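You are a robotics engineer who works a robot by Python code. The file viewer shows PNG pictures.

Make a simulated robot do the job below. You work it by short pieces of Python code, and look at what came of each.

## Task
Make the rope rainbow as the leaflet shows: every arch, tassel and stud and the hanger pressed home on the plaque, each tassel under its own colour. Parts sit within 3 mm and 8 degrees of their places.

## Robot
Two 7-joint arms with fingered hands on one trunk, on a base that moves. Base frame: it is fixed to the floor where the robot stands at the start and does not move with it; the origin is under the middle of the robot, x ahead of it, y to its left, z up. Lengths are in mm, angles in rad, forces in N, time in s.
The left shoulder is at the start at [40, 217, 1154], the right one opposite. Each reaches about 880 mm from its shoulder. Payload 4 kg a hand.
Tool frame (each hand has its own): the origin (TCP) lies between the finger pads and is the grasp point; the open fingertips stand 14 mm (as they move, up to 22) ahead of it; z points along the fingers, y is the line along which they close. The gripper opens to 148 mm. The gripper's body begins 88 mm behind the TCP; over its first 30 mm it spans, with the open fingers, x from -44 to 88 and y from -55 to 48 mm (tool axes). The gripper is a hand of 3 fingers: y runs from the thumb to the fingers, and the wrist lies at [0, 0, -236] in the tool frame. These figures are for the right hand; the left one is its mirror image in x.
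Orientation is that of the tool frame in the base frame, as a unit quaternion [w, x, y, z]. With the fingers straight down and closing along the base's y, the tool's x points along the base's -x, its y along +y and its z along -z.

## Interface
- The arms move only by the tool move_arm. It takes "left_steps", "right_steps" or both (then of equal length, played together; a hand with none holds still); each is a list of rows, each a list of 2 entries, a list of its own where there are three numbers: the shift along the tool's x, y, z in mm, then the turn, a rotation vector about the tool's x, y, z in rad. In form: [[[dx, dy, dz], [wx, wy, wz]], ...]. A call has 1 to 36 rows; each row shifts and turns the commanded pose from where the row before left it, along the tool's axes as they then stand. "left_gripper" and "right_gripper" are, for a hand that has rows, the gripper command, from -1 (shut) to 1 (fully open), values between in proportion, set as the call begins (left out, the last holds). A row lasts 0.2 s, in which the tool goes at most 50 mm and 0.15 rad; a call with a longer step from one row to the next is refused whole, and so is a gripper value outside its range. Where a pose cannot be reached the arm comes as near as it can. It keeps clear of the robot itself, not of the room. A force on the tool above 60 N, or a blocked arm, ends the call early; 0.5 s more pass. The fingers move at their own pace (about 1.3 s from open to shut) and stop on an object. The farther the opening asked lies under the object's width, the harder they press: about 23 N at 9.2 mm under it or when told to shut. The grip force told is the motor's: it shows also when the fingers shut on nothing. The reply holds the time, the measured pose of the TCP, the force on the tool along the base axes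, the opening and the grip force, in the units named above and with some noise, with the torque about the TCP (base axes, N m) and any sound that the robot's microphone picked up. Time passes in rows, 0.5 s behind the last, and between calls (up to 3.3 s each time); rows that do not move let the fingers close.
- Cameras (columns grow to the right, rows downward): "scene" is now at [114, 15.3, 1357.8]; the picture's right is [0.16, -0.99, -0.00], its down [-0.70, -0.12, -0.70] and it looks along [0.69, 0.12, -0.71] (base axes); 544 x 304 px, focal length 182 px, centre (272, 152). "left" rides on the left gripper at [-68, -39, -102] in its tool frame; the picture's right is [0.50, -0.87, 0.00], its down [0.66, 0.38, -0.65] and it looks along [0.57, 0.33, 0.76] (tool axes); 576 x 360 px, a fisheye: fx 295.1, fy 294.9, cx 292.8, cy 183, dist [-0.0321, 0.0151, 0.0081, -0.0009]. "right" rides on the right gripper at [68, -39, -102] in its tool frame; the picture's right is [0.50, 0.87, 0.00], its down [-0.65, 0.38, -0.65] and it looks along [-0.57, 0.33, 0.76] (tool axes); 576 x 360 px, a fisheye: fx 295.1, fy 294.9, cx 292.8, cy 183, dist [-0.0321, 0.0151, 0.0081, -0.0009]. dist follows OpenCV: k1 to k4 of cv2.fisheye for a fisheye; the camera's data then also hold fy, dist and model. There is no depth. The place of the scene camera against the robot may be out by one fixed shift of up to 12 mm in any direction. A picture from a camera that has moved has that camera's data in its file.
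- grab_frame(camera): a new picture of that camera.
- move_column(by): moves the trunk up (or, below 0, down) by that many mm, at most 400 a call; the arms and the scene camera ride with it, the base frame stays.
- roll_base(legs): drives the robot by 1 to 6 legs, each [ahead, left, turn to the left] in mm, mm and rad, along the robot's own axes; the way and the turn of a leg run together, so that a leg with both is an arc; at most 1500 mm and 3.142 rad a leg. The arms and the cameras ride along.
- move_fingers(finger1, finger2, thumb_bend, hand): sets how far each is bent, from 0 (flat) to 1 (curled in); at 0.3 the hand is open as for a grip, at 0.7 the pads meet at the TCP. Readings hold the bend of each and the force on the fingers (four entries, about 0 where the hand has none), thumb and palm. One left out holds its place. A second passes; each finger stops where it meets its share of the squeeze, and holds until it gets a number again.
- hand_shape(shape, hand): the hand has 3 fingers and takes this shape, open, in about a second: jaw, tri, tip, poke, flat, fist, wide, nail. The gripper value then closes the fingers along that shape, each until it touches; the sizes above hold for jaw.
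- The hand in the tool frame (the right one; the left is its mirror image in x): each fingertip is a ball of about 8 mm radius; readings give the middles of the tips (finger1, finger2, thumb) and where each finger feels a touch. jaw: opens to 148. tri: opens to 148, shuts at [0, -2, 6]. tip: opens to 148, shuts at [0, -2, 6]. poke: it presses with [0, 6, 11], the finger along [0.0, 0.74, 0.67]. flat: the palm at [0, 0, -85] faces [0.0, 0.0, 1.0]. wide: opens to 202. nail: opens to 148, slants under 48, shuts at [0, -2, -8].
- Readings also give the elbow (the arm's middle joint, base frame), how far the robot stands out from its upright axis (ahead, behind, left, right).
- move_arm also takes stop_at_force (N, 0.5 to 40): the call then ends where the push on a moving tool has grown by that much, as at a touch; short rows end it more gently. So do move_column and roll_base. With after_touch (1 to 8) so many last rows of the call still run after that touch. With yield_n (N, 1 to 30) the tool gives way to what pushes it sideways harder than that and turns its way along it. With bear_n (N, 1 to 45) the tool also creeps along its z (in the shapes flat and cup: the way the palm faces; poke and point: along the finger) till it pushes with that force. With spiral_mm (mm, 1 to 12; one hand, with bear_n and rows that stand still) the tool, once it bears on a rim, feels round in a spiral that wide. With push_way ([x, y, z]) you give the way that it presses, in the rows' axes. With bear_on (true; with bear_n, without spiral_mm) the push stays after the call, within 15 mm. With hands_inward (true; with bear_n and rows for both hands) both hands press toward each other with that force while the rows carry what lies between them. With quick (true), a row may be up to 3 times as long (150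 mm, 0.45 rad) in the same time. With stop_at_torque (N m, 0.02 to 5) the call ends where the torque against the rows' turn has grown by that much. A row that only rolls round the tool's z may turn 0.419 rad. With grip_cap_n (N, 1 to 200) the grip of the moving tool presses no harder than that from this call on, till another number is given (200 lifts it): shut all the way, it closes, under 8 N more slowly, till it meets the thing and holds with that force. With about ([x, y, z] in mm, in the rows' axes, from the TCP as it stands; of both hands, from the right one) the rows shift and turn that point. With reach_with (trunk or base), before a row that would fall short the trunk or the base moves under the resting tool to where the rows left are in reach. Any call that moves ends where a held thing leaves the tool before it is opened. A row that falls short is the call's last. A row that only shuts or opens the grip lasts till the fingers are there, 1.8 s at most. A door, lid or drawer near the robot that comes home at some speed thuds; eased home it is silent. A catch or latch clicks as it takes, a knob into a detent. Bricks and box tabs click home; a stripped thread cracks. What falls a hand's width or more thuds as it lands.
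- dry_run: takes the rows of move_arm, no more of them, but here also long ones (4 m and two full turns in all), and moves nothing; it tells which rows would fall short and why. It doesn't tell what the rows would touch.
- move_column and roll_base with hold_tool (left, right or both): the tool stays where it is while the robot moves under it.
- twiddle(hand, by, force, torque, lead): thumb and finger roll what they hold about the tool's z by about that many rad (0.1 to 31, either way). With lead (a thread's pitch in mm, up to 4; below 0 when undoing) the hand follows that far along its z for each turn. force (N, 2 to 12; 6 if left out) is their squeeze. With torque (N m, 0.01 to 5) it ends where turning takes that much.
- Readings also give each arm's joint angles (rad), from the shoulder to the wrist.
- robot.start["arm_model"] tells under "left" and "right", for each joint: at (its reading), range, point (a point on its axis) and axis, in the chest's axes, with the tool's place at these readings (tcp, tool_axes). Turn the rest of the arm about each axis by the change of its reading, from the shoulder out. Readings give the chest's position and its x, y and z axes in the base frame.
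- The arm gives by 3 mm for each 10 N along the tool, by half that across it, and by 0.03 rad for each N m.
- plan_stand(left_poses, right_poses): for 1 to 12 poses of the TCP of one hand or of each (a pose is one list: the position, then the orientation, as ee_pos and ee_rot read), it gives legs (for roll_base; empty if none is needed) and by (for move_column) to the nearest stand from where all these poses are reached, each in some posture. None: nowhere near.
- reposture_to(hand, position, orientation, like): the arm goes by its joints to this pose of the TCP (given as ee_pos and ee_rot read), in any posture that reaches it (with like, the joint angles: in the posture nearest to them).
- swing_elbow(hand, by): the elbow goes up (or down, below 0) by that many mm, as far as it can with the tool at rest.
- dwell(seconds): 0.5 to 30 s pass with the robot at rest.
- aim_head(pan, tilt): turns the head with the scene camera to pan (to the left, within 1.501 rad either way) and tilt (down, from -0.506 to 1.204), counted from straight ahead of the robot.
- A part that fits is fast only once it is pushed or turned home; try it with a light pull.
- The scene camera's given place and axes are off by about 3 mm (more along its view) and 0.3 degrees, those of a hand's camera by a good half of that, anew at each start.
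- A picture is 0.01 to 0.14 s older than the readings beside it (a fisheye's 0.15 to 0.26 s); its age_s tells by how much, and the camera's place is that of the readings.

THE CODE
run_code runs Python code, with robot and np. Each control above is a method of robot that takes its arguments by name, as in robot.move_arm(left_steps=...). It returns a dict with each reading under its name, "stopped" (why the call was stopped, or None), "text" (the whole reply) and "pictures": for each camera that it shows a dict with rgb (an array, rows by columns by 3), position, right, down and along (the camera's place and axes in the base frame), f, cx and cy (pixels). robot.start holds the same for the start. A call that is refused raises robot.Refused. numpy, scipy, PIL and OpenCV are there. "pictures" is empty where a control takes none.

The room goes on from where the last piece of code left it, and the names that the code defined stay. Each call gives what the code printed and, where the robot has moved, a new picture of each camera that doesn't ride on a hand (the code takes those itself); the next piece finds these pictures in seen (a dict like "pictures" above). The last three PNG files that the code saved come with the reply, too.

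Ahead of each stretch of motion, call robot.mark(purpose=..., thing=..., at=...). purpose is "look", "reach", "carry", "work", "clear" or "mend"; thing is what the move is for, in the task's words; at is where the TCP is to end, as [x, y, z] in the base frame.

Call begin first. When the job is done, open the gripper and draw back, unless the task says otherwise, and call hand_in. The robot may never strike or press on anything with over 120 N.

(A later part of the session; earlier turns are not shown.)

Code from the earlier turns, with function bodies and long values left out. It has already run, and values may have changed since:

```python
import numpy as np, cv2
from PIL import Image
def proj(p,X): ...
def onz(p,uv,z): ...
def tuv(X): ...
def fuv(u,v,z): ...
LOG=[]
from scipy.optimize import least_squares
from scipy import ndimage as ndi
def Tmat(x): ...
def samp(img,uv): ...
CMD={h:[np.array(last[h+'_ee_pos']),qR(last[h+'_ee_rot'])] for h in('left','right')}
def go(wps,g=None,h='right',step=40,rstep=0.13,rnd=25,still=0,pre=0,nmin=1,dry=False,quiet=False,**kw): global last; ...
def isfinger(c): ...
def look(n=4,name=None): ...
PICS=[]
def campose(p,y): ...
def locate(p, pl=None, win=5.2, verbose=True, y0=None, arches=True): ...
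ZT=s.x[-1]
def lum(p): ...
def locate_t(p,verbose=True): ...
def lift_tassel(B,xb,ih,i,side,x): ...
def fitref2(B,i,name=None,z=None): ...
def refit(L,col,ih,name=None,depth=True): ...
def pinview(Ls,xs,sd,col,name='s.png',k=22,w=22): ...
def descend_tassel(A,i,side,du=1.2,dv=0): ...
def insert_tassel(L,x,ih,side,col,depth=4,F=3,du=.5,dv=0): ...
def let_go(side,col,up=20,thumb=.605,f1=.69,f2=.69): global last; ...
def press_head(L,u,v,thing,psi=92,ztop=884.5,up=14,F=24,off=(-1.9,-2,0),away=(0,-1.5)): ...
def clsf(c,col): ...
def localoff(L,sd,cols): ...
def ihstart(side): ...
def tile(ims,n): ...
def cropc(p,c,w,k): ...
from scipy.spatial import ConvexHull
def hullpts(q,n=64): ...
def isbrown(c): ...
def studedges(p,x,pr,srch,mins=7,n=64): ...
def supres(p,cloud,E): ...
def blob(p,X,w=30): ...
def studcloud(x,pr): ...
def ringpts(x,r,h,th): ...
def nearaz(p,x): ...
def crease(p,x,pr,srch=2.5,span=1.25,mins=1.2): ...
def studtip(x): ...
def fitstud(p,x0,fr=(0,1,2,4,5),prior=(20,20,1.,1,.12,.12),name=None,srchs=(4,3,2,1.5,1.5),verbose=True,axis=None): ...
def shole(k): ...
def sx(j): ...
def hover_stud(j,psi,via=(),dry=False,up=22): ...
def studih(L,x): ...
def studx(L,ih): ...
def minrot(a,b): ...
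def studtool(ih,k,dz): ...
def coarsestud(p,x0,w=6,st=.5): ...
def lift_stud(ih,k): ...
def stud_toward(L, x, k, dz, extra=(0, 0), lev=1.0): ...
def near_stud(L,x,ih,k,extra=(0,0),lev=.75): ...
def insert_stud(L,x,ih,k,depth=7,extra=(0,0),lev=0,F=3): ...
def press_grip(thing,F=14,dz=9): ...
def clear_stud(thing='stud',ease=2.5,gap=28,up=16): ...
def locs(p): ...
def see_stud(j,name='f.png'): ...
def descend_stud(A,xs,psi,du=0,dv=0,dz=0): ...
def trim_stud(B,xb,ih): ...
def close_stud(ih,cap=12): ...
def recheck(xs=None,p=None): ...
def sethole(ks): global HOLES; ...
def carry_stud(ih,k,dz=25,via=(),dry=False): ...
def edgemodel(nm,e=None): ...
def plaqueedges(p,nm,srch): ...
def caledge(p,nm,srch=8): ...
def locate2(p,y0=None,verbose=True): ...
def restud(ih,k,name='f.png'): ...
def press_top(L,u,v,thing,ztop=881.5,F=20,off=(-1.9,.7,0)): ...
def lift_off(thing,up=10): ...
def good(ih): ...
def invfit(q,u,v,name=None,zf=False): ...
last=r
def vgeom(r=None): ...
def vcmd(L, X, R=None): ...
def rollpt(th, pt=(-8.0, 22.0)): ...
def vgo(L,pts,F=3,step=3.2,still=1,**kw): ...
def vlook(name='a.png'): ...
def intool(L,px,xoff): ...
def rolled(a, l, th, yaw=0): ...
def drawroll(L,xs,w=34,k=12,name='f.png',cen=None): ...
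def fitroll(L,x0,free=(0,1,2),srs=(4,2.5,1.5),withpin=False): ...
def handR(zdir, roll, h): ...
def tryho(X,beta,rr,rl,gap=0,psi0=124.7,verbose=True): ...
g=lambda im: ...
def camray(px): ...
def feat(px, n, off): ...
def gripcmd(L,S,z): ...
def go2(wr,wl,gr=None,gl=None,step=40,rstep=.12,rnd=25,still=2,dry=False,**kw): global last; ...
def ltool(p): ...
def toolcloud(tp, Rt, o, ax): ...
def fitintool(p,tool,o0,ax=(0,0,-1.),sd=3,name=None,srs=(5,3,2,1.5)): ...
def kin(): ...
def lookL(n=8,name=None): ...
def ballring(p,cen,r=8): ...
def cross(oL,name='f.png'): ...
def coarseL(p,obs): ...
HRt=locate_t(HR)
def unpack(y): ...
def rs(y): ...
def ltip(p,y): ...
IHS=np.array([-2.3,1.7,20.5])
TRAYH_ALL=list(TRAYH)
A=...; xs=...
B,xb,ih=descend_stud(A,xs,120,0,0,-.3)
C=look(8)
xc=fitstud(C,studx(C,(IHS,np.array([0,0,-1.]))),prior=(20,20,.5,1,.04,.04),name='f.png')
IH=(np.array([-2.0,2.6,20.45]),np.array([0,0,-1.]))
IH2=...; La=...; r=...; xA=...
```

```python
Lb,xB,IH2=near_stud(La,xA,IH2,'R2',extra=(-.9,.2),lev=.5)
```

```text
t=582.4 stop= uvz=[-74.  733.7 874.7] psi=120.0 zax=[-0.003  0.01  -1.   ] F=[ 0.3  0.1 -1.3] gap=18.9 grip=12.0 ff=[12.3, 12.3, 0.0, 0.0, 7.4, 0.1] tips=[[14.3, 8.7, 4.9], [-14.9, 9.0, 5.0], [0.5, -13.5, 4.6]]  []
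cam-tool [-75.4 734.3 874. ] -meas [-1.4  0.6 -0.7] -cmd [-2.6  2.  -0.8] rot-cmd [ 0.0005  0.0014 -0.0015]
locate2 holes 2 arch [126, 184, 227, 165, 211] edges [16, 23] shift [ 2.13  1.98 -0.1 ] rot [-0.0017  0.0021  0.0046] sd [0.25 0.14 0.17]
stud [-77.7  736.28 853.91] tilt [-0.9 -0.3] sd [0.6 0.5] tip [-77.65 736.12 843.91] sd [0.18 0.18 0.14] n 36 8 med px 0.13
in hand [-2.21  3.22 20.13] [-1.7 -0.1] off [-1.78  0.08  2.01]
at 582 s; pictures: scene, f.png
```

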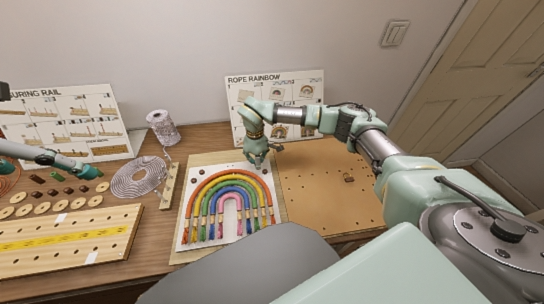

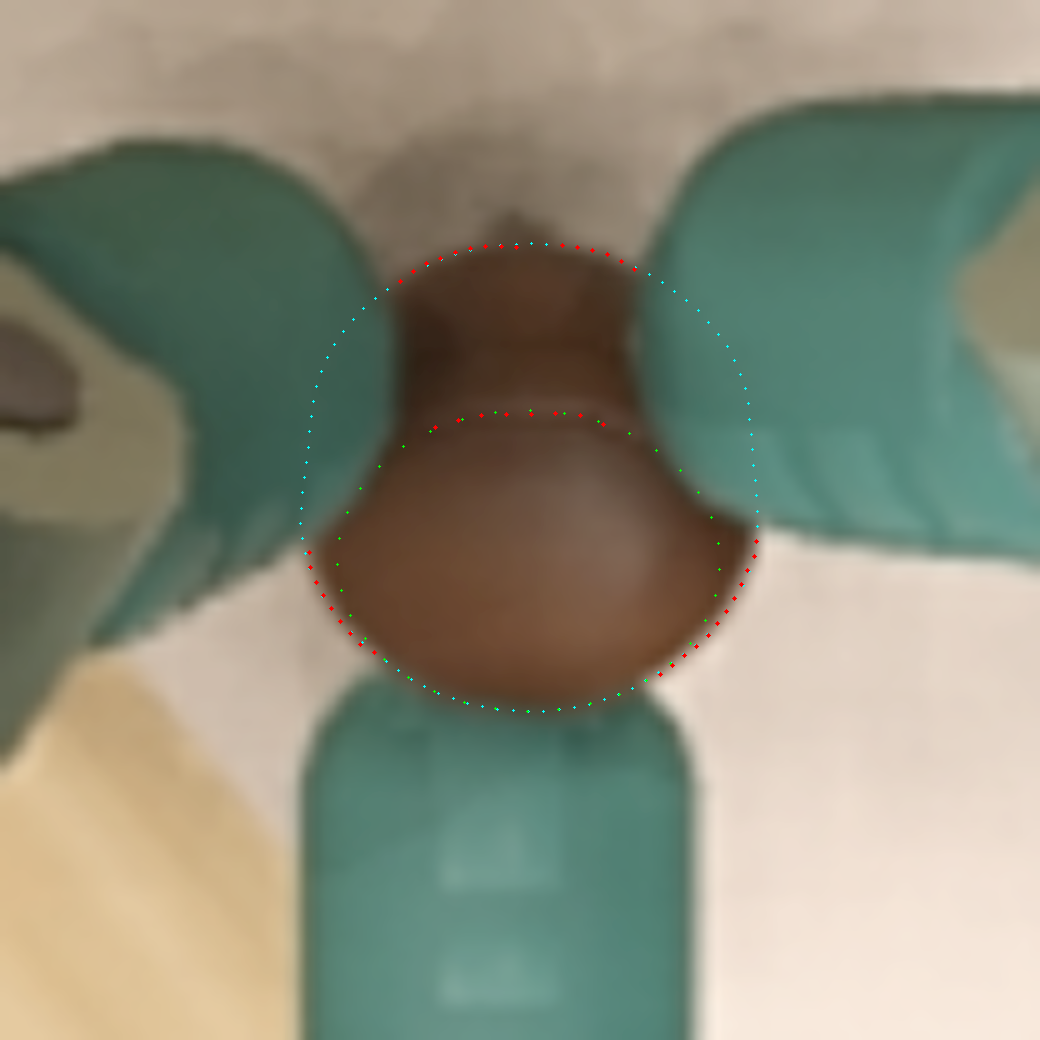

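```python
Lc,xC,IH3=insert_stud(Lb,xB,IH2,'R2',extra=(-.2,0))
```

```text
t=584.4 stop= uvz=[-71.7 733.6 865.4] psi=119.9 zax=[-0.003  0.01  -1.   ] F=[-1.4 -0.2  1.4] gap=18.5 grip=11.8 ff=[12.3, 12.7, 0.1, 0.1, 7.2, 0.1] tips=[[14.3, 8.7, 4.9], [-14.9, 9.0, 5.0], [0.5, -13.5, 4.6]]  []
cam-tool [-72.8 734.9 864.3] -meas [-1.1  1.3 -1.1] -cmd [-1.5  2.7 -1.6] rot-cmd [ 0.0005  0.0004 -0.0013]
locate2 holes 2 arch [99, 164, 219, 156, 197] edges [14, 24] shift [1.14 1.85 1.24] rot [-0.0018  0.0026  0.0039] sd [0.27 0.14 0.18]
stud [-76.36 736.6  845.48] tilt [-1.1 -0.2] sd [0.6 0.5] tip [-76.33 736.4  835.48] sd [0.18 0.18 0.15] n 36 8 med px 0.14
in hand [-2.14  3.58 20.17] [-1.8 -0.4] off [-0.46  0.36 -6.42]
at 584 s; pictures: scene, f.png
```

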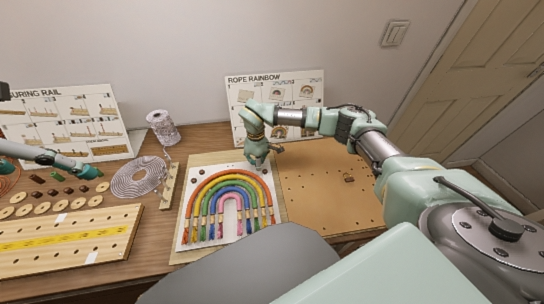

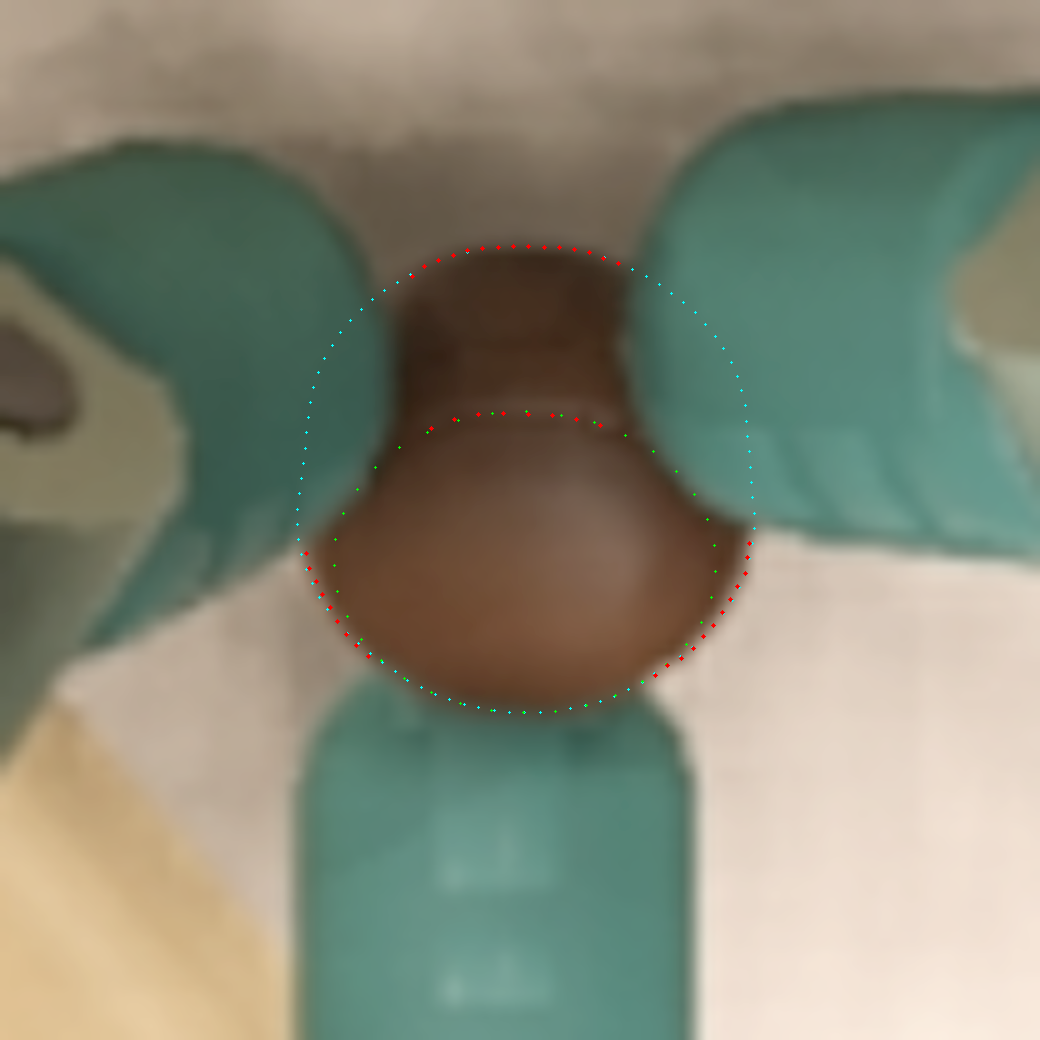

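```python
CMD['right'][0]=CMD['right'][0]+fuv(-.4,0,0)*0
r=press_grip('stud'); print(r.get('right_touch'))
Ld,xD,IH4=restud(IH3,'R2')
```

```text
t=585.4 stop= uvz=[-73.5 734.3 860.6] psi=119.9 zax=[-0.005  0.01  -1.   ] F=[-0.4 -2.3  8.7] gap=18.7 grip=12.2 ff=[17.9, 14.7, 0.1, 0.0, 7.1, 0.0] tips=[[13.5, 8.8, 5.0], [-14.9, 9.0, 5.0], [0.5, -13.5, 4.6]]  []
[[10.0, 7.4, 8.0], [-10.3, 8.3, 5.8], [-1.1, -8.1, 4.6]]
cam-tool [-72.  735.5 860.8] -meas [1.4 1.2 0.2] -cmd [-0.8  3.3  4. ] rot-cmd [ 0.0006  0.003  -0.0002]
locate2 holes 2 arch [83, 151, 218, 151, 195] edges [15, 25] shift [ 0.6   1.61 -0.23] rot [-0.0022  0.0017  0.0029] sd [0.27 0.13 0.18]
stud [-76.6  736.89 840.51] tilt [-1.5 -0.1] sd [0.6 0.5] tip [-76.57 736.63 830.52] sd [0.18 0.19 0.14] n 37 8 med px 0.15
in hand [-2.37  4.04 20.18] [-2.1 -0.5] off [ -0.7    0.59 -11.38]
at 585 s; pictures: scene, f.png
```

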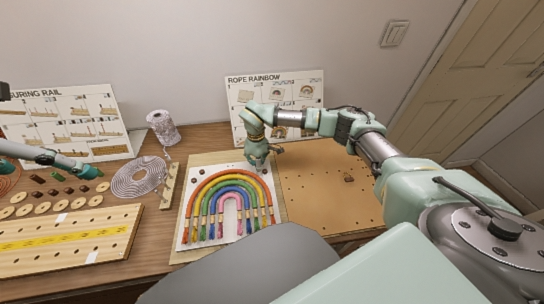

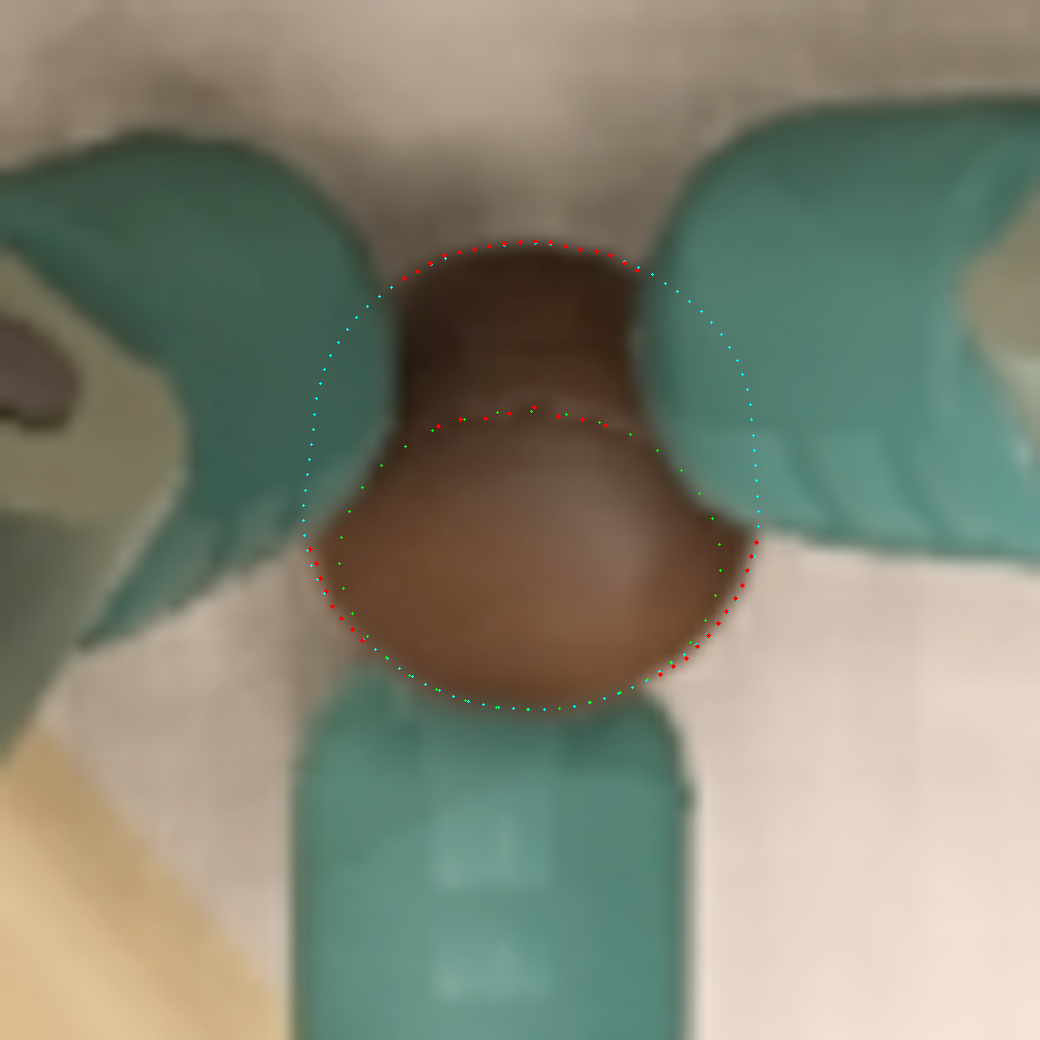

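```python
s_=clear_stud(ease=0,up=24); print(s_)
Le=locate2(look(8),y0=np.zeros(6))
xE=fitstud(Le,np.array([*tuv(shole('R2')),0,0,0.]),fr=(0,1,2),prior=(20,20,1,1,1,1),name='f.png')
```

```text
t=588.5 stop= uvz=[-72.2 734.2 880.3] psi=119.9 zax=[-0.003  0.01  -1.   ] F=[0.2 0.2 1.2] gap=27.3 grip=0.1 ff=[0.0, 0.0, 0.0, 0.0, 0.0, 0.0] tips=[[18.7, 11.2, 6.6], [-18.7, 11.7, 6.3], [0.2, -20.2, 6.9]]  []
[]
cam-tool [-71.5 735.1 881.8] -meas [0.7 0.9 1.5] -cmd [-0.2  2.9  1. ] rot-cmd [-0.0002  0.0016 -0.0009]
locate2 holes 2 arch [136, 194, 191, 150, 232] edges [18, 23] shift [-0.17  1.69 -2.4 ] rot [-0.0008  0.0018  0.0034] sd [0.25 0.14 0.17]
stud [-76.41 736.93 840.81] tilt [0. 0.] sd [0. 0.] tip [-76.41 736.93 830.81] sd [0.18 0.12 0.33] n 85 0 med px 0.15
at 589 s; pictures: scene, f.png
```

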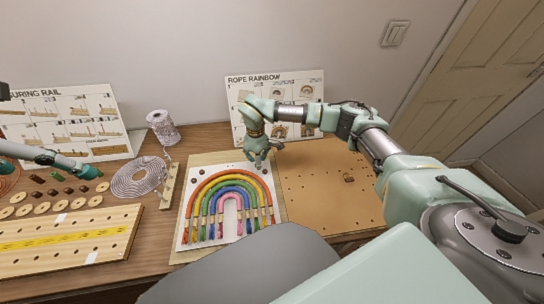

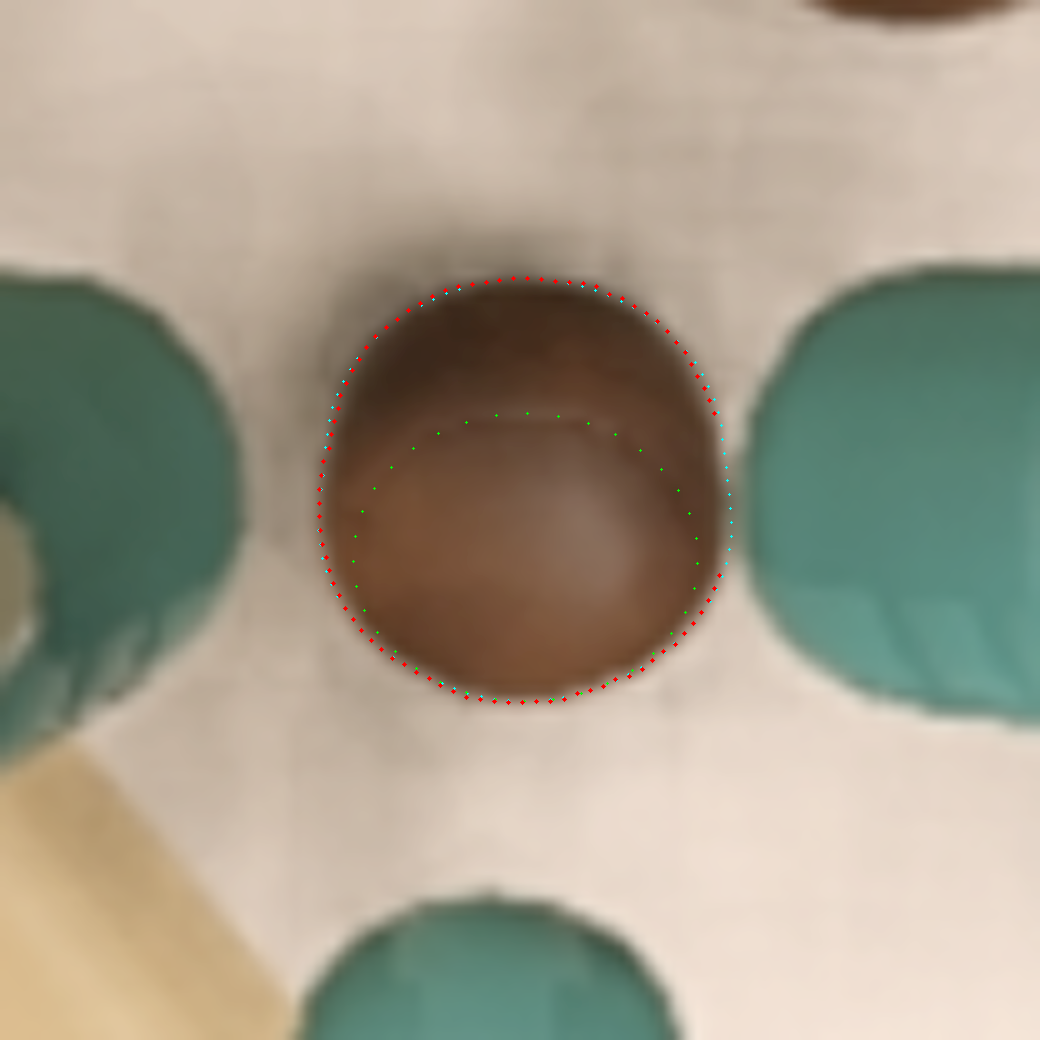

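```python
r=press_top(Le,-76.0,736.3,'stud',ztop=879.5)
```

```text
pressed at [-75.4 732.3 874.7] F [ 0.5 -3.2  4.3] True ['heard: snap'] t 591.5
at 592 s; pictures: scene
```

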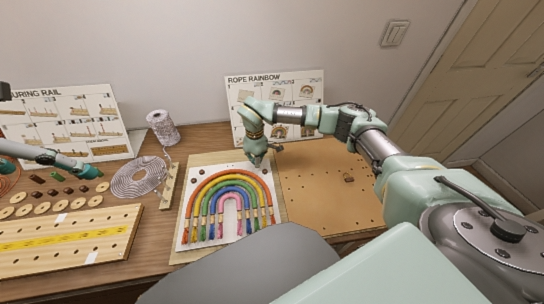

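```python
XHG=fuv(265,617,ZT+7); cand=[]
for i,p_ in enumerate(PICS):
    if (XHG-p_['position'])@p_['along']<20: continue
    c=proj(p_,XHG[None])[0]; dist=np.linalg.norm(XHG-p_['position'])
    if 25<c[0]<550 and 15<c[1]<330 and dist<300:
        px=p_['rgb'][int(c[1]),int(c[0])].astype(float)
        if px[0]>1.1*px[1]:
            v_=tuv(p_['position']-XHG); cand.append((i,round(dist),round(np.degrees(np.arctan2(v_[1],v_[0]))),round(np.degrees(np.arcsin(v_[2]/dist)))))
print(len(PICS),cand)
sel=[];
for c in cand:
    if all(abs(c[2]-s_[2])>12 or abs(c[3]-s_[3])>8 for s_ in sel): sel.append(c)
ims=[]
for c in sel[:15]:
    p_=PICS[c[0]]; im,f=cropc(p_,proj(p_,XHG[None])[0],48,4); im=(255*(im/255.)**.7).astype(np.uint8); cv2.putText(im,str(c),(4,16),0,.5,(255,255,255),1); ims.append(im)
Image.fromarray(tile(ims,5)).save('f.png')
```

```text
228 [(13, 258, -146, 36), (14, 237, -145, 29), (15, 237, -145, 29), (23, 250, 146, 36), (24, 237, 146, 29), (25, 261, 146, 38), (34, 229, -159, 38), (35, 217, -160, 33), (36, 245, -160, 42), (53, 222, -15, 42), (54, 222, -15, 42), (55, 202, -16, 35), (56, 202, -15, 36), (57, 202, -15, 36), (58, 202, -15, 36), (59, 201, -16, 35), (60, 221, -15, 42), (61, 219, -23, 42), (62, 219, -23, 42), (63, 190, -11, 44), (64, 190, -11, 44), (65, 209, -15, 42), (66, 209, -15, 42), (67, 199, -15, 39), (68, 195, -13, 38), (69, 200, -13, 37), (70, 185, -22, 38), (71, 210, -18, 38), (72, 206, -14, 39), (73, 205, -12, 39), (74, 218, -14, 38), (75, 206, -13, 34), (76, 206, -14, 34), (77, 214, -13, 36), (83, 242, 30, 36), (84, 226, 32, 33), (85, 227, 31, 33), (86, 227, 31, 33), (87, 234, 31, 36), (95, 214, 5, 41), (127, 211, 21, 35), (134, 219, 19, 38), (135, 202, 19, 33), (136, 204, 20, 33), (137, 204, 19, 33), (138, 211, 19, 37), (143, 289, 50, 30), (144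, 277, 50, 26), (145, 277, 50, 25), (146, 285, 49, 28), (153, 220, -21, 37), (154, 206, -22, 33), (155, 206, -22, 32), (156, 207, -22, 32), (157, 216, -23, 36), (162, 257, 41, 33), (163, 247, 41, 30), (164, 246, 41, 29), (165, 247, 41, 29), (166, 254, 42, 32), (196, 180, -24, 48), (197, 167, -23, 44), (219, 163, -31, 80)]
at 592 s; pictures: f.png
```

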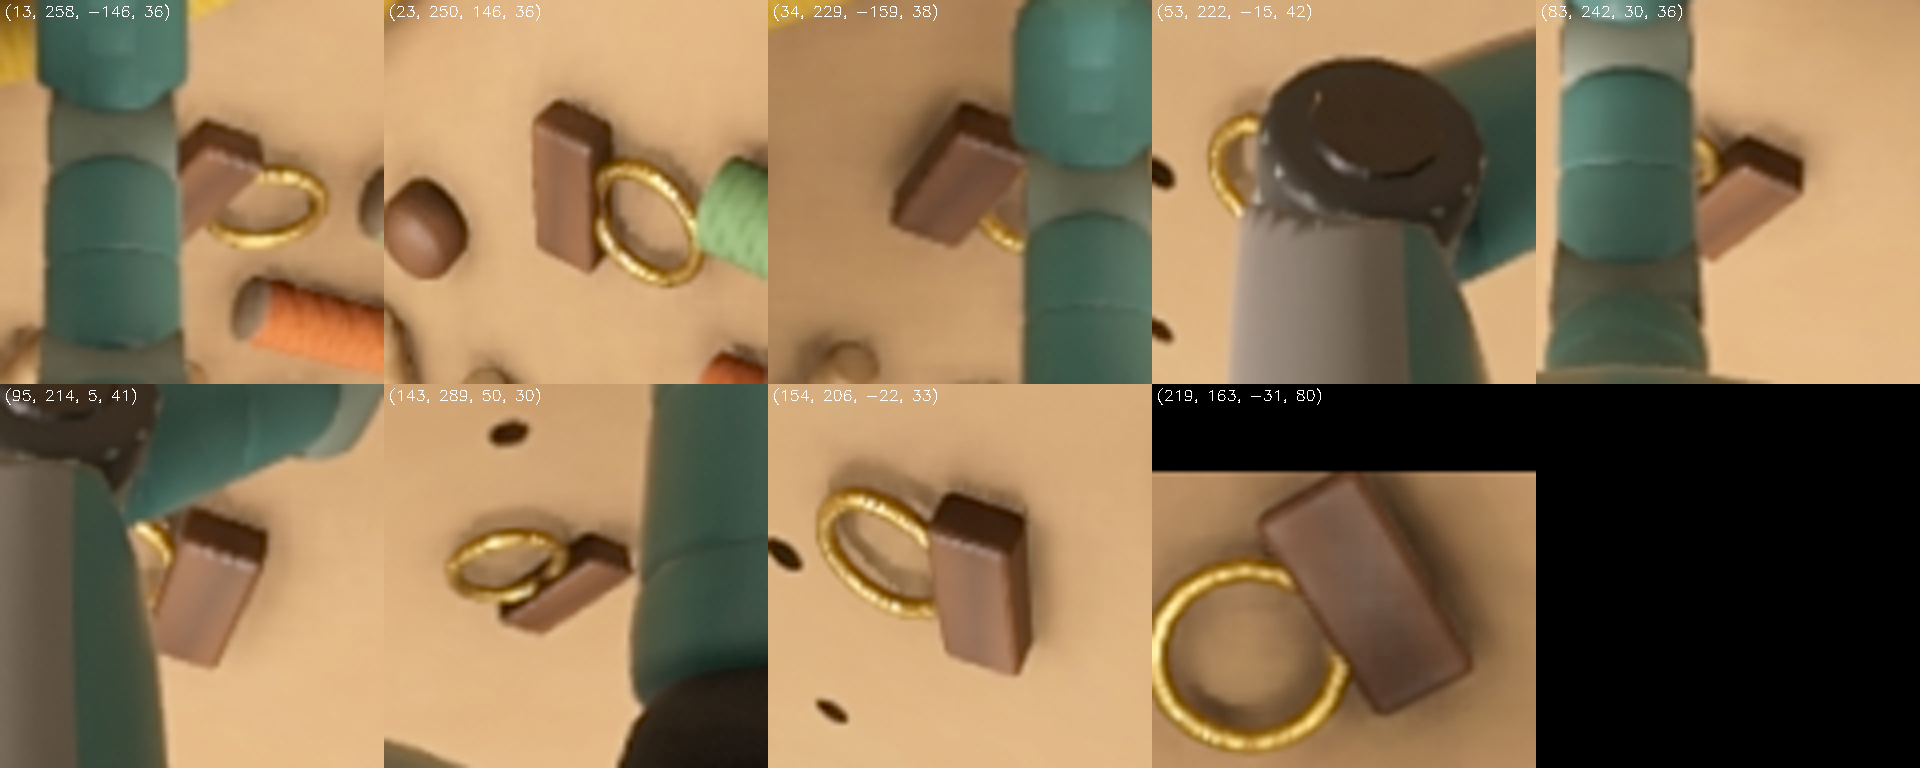

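```python
from itertools import product
_sp=np.array([[np.cos(a)*np.cos(b),np.sin(a)*np.cos(b),np.sin(b)] for a in np.arange(0,6.28,.5236) for b in (-1.57,-1.05,-.52,0,.52,1.05,1.57)])
def hbox(x,pr):
    R,o=Tmat(x); L_,W_,H_=pr[:3]; rr=1.0
    C=np.array([[a*(L_/2-rr),b*(W_/2-rr),H_/2+c*(H_/2-rr)] for a,b,c in product((-1,1),repeat=3)])
    return o+(C[:,None]+rr*_sp[None]).reshape(-1,3)@R.T
def hring(p,x,pr,th,sg):
    R,o=Tmat(x); Rm,rt,yc,zc=pr[3:7]; C=o+np.c_[Rm*np.cos(th),yc+Rm*np.sin(th),np.full(len(th),zc)]@R.T; T=np.c_[-np.sin(th),np.cos(th),0*th]@R.T
    n=np.cross(T,C-p['position']); n/=np.linalg.norm(n,axis=1)[:,None]; n*=sg[:,None]
    S=proj(p,C+rt*n); N=proj(p,C+(rt+.5)*n)-S; return S,N/np.linalg.norm(N,axis=1)[:,None]
def inhull(q,pts,m=0):
    eq=ConvexHull(q).equations; return (pts@eq[:,:2].T+eq[:,2]).max(1)<m
def isgold(c): c=np.array(c,float)+3; return (c[...,1]>1.55*c[...,2])&(c[...,1]>.66*c[...,0])
RTH=np.tile(np.radians(np.arange(-50,231,5.)),2); RSG=np.repeat([1.,-1.],len(RTH)//2)
def edgescan(p,S,N,G,sr,inside,mins=5):
    img=p['rgb'].astype(float); ts=np.arange(-sr-2,sr+2.01,.25); out=[]
    for i in np.nonzero(G&(S[:,0]>5)&(S[:,0]<570)&(S[:,1]>4)&(S[:,1]<354))[0]:
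        pr=samp(img,S[i]+ts[:,None]*N[i]); g=np.linalg.norm(ndi.gaussian_filter1d(pr,1.5,axis=0,order=1),axis=1)*4
        okk=np.array([inside(pr[max(k-5,0)],pr[min(k+6,len(ts)-1)]) for k in range(len(ts))]); k=8+(g*okk)[8:-8].argmax()
        if k in(8,len(ts)-9) or not okk[k] or g[k]<mins or g[k]<max(g[k-1],g[k+1]): continue
        w=np.clip(g[k-4:k+5]-.5*g[k],0,None); out.append((i,S[i]+(ts[k-4:k+5]@w/w.sum())*N[i],N[i]))
    if not out: return np.array([],int),np.zeros((0,2)),np.zeros((0,2))
    return tuple(map(np.array,zip(*out)))
yel=lambda c:(c[1]-c[2])/(c[1]+c[2]+10)
def hedges(p,x,pr,sr):
    q=proj(p,hbox(x,pr)); S,N=hullpts(q,110); Sr,Nr=hring(p,x,pr,RTH,RSG)
    near=np.min(np.linalg.norm(S[:,None]-Sr[None],axis=2),1)<3.5
    b=edgescan(p,S,N,~near,sr,lambda a,b_:isbrown(a) and not isfinger(b_) and not isfinger(a) and b_.sum()>a.sum()*1.12)
    r_=edgescan(p,Sr,Nr,~inhull(q,Sr,3),min(sr,2.5),lambda a,b_:yel(a)>yel(b_)+.05 and not isfinger(b_) and not isfinger(a))
    return b,r_
def hres(p,x,pr,E):
    b,r_=E; e1=(proj(p,hbox(x,pr))@b[2].T).max(0)-(b[1]*b[2]).sum(1) if len(b[0]) else np.zeros(0)
    e2=((hring(p,x,pr,RTH[r_[0]],RSG[r_[0]])[0]-r_[1])*r_[2]).sum(1) if len(r_[0]) else np.zeros(0)
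    return np.r_[e1/.3,e2/.45]
def hdraw(p,x,pr,E=None,w=52,k=5):
    R,o=Tmat(x); im,f=cropc(p,proj(p,(o+R@[0,9,6])[None])[0],w,k); im=(255*(im/255.)**.7).astype(np.uint8)
    for q in hullpts(proj(p,hbox(x,pr)),110)[0]: cv2.circle(im,f(q),1,(0,255,255),-1)
    for q in hring(p,x,pr,RTH,RSG)[0]: cv2.circle(im,f(q),1,(0,0,255),-1)
    for a,b in product((-1,1),repeat=2): cv2.circle(im,f(proj(p,(o+R@[a*(pr[0]/2-.5),b*(pr[1]/2-.5),pr[2]-.3])[None])[0]),2,(0,255,0),-1)
    if E is not None:
        for q in np.r_[E[0][1],E[1][1]]: cv2.circle(im,f(q),1,(255,0,0),-1)
    return im
TRAYH=list(TRAYH_ALL)
hp_=[HRt]+[locate_t(PICS[i]) for i in (154,196,197,143,136,23)]
t=[tuv(onz(HRt,np.array(px)/3-.33,ZT+12)[0]).round(1) for px in ((812,40),(905,183),(973,147))]; print(t)
print([tuv(onz(HRt,np.array(px)/3-.33,ZT+6)[0]).round(1) for px in ((805,138),(728,138),(805,210))])
HPR=np.array([32,14,12,11.5,1.5,17,6.]); xh=np.array([265,612,ZT,0,0,0.])
Image.fromarray(tile([hdraw(p_,xh,HPR,w=48,k=5) for p_ in hp_],4)).save('f.png')
```

```text
tray holes 11 shift [-0.69  0.6  -0.37] sd [0.12 0.08 0.11] rms px 0.08
tray holes 18 shift [ 2.02 -1.06  0.36] sd [0.13 0.08 0.06] rms px 0.14
tray holes 15 shift [-0.49 -0.96  0.29] sd [0.13 0.07 0.05] rms px 0.2
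tray holes 11 shift [ 1.5  -1.23  0.17] sd [0.15 0.2  0.23] rms px 0.1
tray holes 7 shift [-0.03 -2.21  0.73] sd [0.12 0.22 0.15] rms px 0.04
tray holes 5 shift [-4.15  2.57  0.73] sd [0.39 0.37 1.06] rms px 2.09
[array([277. , 621.5, 850.6]), array([245.5, 621.3, 850.6]), array([245.7, 607.3, 850.6])]
[array([261. , 633.4, 844.6]), array([268.7, 645.4, 844.6]), array([248.6, 641.1, 844.6])]
at 592 s; pictures: f.png
```

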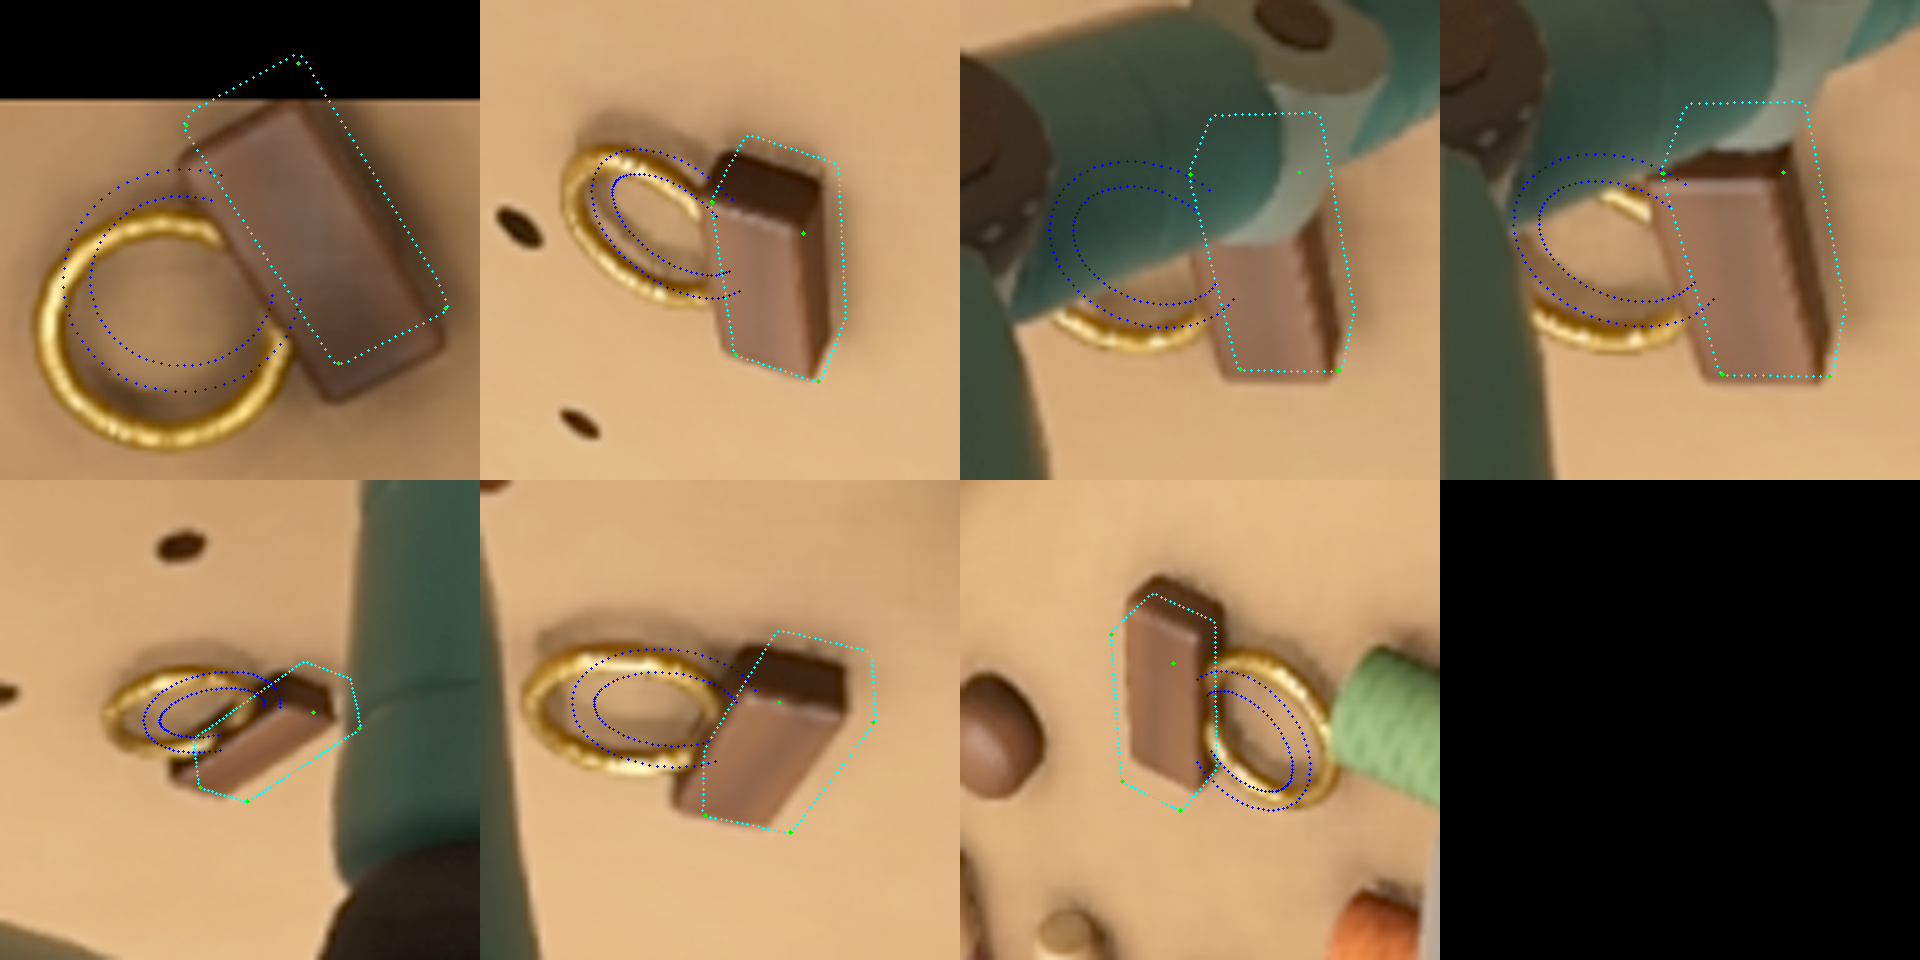

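```python
hp_[-1]=PICS[23]; hp_.append(PICS[24])
HPR=np.array([31.5,14,11,12.6,1.5,19,6.]); xh=np.array([261.3,614.3,ZT,0,0,0.]); offs=np.zeros((len(hp_),3)); osd=np.array([.3]*6+[2.5]*2)
for sr in (4,3,2,1.5,1.5):
    Es=[hedges(campose(p_,np.r_[offs[k],0,0,0]),xh,HPR,sr) for k,p_ in enumerate(hp_)]
    def rs(y):
        x=np.array([y[0],y[1],ZT,y[2],0,0]); O=y[10:].reshape(-1,3)
        return np.r_[np.concatenate([hres(campose(p_,np.r_[O[k],0,0,0]),x,y[3:10],Es[k]) for k,p_ in enumerate(hp_)]),(O/osd[:,None]).ravel()]
    s=least_squares(rs,np.r_[xh[:2],xh[3],HPR,offs.ravel()],loss='soft_l1',x_scale=np.r_[1,1,.05,np.ones(7+offs.size)])
    xh[:2]=s.x[:2]; xh[3]=s.x[2]; HPR=s.x[3:10]; offs=s.x[10:].reshape(-1,3)
print(xh[:2].round(2),np.degrees(xh[3]).round(2),HPR.round(2),np.median(abs(s.fun)).round(2)); print(tuv(offs).round(1))
Image.fromarray(tile([hdraw(campose(p_,np.r_[offs[k],0,0,0]),xh,HPR,Es[k],w=48,k=5) for k,p_ in enumerate(hp_)],4)).save('f.png')
```

```text
[260.99 614.95] 0.7 [33.18 15.41  9.51 12.94  0.92 19.06  3.37] 0.48
[[ 0.   0.1 -0.4]
 [ 0.1 -0.2 -0.2]
 [-0.2 -0.1 -0.2]
 [-0.4 -0.1 -0.2]
 [ 0.3  0.3  0. ]
 [ 0.1  0.1 -0. ]
 [-4.8  1.2 -0.8]
 [-4.8 -0.1 -0.9]]
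at 592 s; pictures: f.png
```

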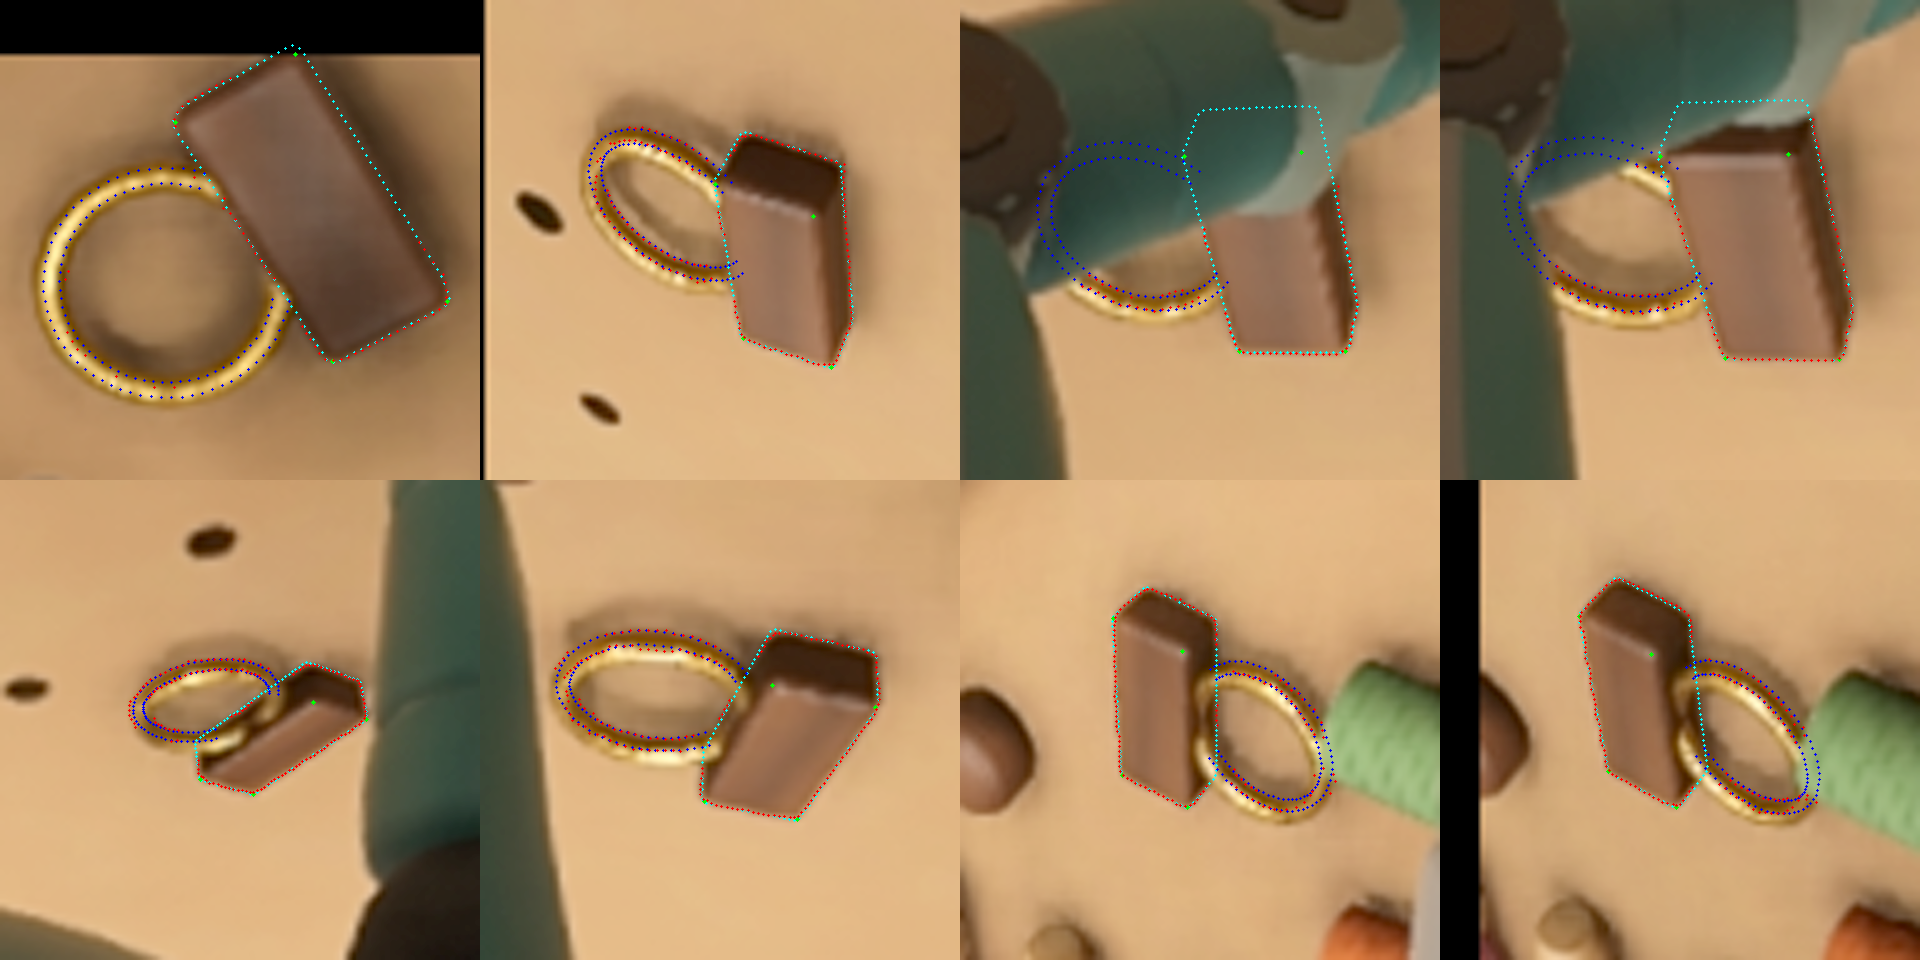

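```python
def ringscan(p,S,N,G,sr):
    img=p['rgb'].astype(float); Y=((img[...,1]-img[...,2])/(img[...,1]+img[...,2]+10))[...,None]; ts=np.arange(-sr-2,sr+2.01,.25); out=[]
    for i in np.nonzero(G&(S[:,0]>5)&(S[:,0]<570)&(S[:,1]>4)&(S[:,1]<354))[0]:
        q=S[i]+ts[:,None]*N[i]; pr=samp(img,q)
        if isfinger(pr).any() or (pr[:,1]>.93*pr[:,0]).any() and (pr[:,0]<150).any(): continue
        g=-ndi.gaussian_filter1d(pr[:,1]*.9-pr[:,2]*1.3,1.8,order=1)*4; k=8+g[8:-8].argmax()
        if k in(8,len(ts)-9) or g[k]<4: continue
        w=np.clip(g[k-5:k+6]-.5*g[k],0,None); out.append((i,S[i]+(ts[k-5:k+6]@w/w.sum())*N[i],N[i]))
    if not out: return np.array([],int),np.zeros((0,2)),np.zeros((0,2))
    return tuple(map(np.array,zip(*out)))
def hedges(p,x,pr,sr):
    q=proj(p,hbox(x,pr)); S,N=hullpts(q,110); Sr,Nr=hring(p,x,pr,RTH,RSG)
    near=np.min(np.linalg.norm(S[:,None]-Sr[None],axis=2),1)<4
    b=edgescan(p,S,N,~near,sr,lambda a,b_:isbrown(a) and not isfinger(b_) and not isfinger(a) and b_.sum()>a.sum()*1.12)
    return b,ringscan(p,Sr,Nr,~inhull(q,Sr,3),min(sr,2.5))
HPR[3:]=[13,1.8,19,4.8]
for sr in (3,2,1.5,1.5):
    Es=[hedges(campose(p_,np.r_[offs[k],0,0,0]),xh,HPR,sr) for k,p_ in enumerate(hp_)]
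    s=least_squares(rs,np.r_[xh[:2],xh[3],HPR,offs.ravel()],loss='soft_l1',x_scale=np.r_[1,1,.05,np.ones(7+offs.size)])
    xh[:2]=s.x[:2]; xh[3]=s.x[2]; HPR=s.x[3:10]; offs=s.x[10:].reshape(-1,3)
print(xh[:2].round(2),np.degrees(xh[3]).round(2),HPR.round(2),np.median(abs(s.fun)).round(2)); print(tuv(offs).round(1).tolist())
Image.fromarray(tile([hdraw(campose(p_,np.r_[offs[k],0,0,0]),xh,HPR,Es[k],w=48,k=5) for k,p_ in enumerate(hp_)],4)).save('f.png')
print([(r_['right_bend'],r_['right_fingertips']) for r_ in LOG if 'right_bend' in r_ and max(r_['right_bend'])-min(r_['right_bend'])>.05][:40:4])
```

```text
[261.04 614.88] 0.49 [33.05 15.31  9.51 12.8   1.92 18.95  5.18] 0.5
[[-0.1, 0.1, -1.2], [0.1, -0.2, -0.1], [-0.1, -0.1, -0.3], [-0.1, -0.1, -0.2], [0.5, 0.6, 0.2], [0.0, 0.1, -0.1], [-3.7, 0.4, -1.8], [-4.0, -0.7, -1.3]]
[([0.63, 0.69, 0.66], [[18.4, 9.4, 7.1], [-9.7, 7.0, 4.1], [0.3, -12.8, 5.0]]), ([0.71, 0.72, 0.63], [[5.9, 5.8, 2.0], [-3.9, 6.8, 1.9], [0.7, -19.8, 5.4]]), ([0.71, 0.71, 0.64], [[7.1, 3.9, 3.5], [-8.6, 4.1, 2.2], [0.1, -21.4, 7.5]]), ([0.7, 0.7, 0.64], [[7.7, 4.8, 2.8], [-8.1, 6.2, 1.7], [-0.2, -20.3, 5.6]]), ([0.7, 0.7, 0.64], [[6.6, 6.7, 3.8], [-5.8, 8.6, 2.3], [0.6, -18.0, 6.5]]), ([0.7, 0.69, 0.64], [[8.6, 8.1, 1.5], [-10.7, 7.1, 2.7], [0.0, -16.8, 5.3]]), ([0.71, 0.7, 0.63], [[9.5, 3.9, 2.8], [-9.6, 4.2, 1.4], [-0.5, -21.7, 5.6]]), ([0.68, 0.67, 0.6], [[12.6, 6.5, 2.9], [-14.5, 4.8, 2.9], [0.1, -23.7, 4.6]]), ([0.78, 0.78, 0.91], [[15.8, 10.9, -32.4], [-16.3, 10.1, -31.8], [0.5, 0.6, 6.5]]), ([0.78, 0.78, 0.9], [[15.8, 10.9, -32.4], [-16.3, 10.1, -31.8], [-0.7, 0.8, 4.9]])]
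at 592 s; pictures: f.png
```

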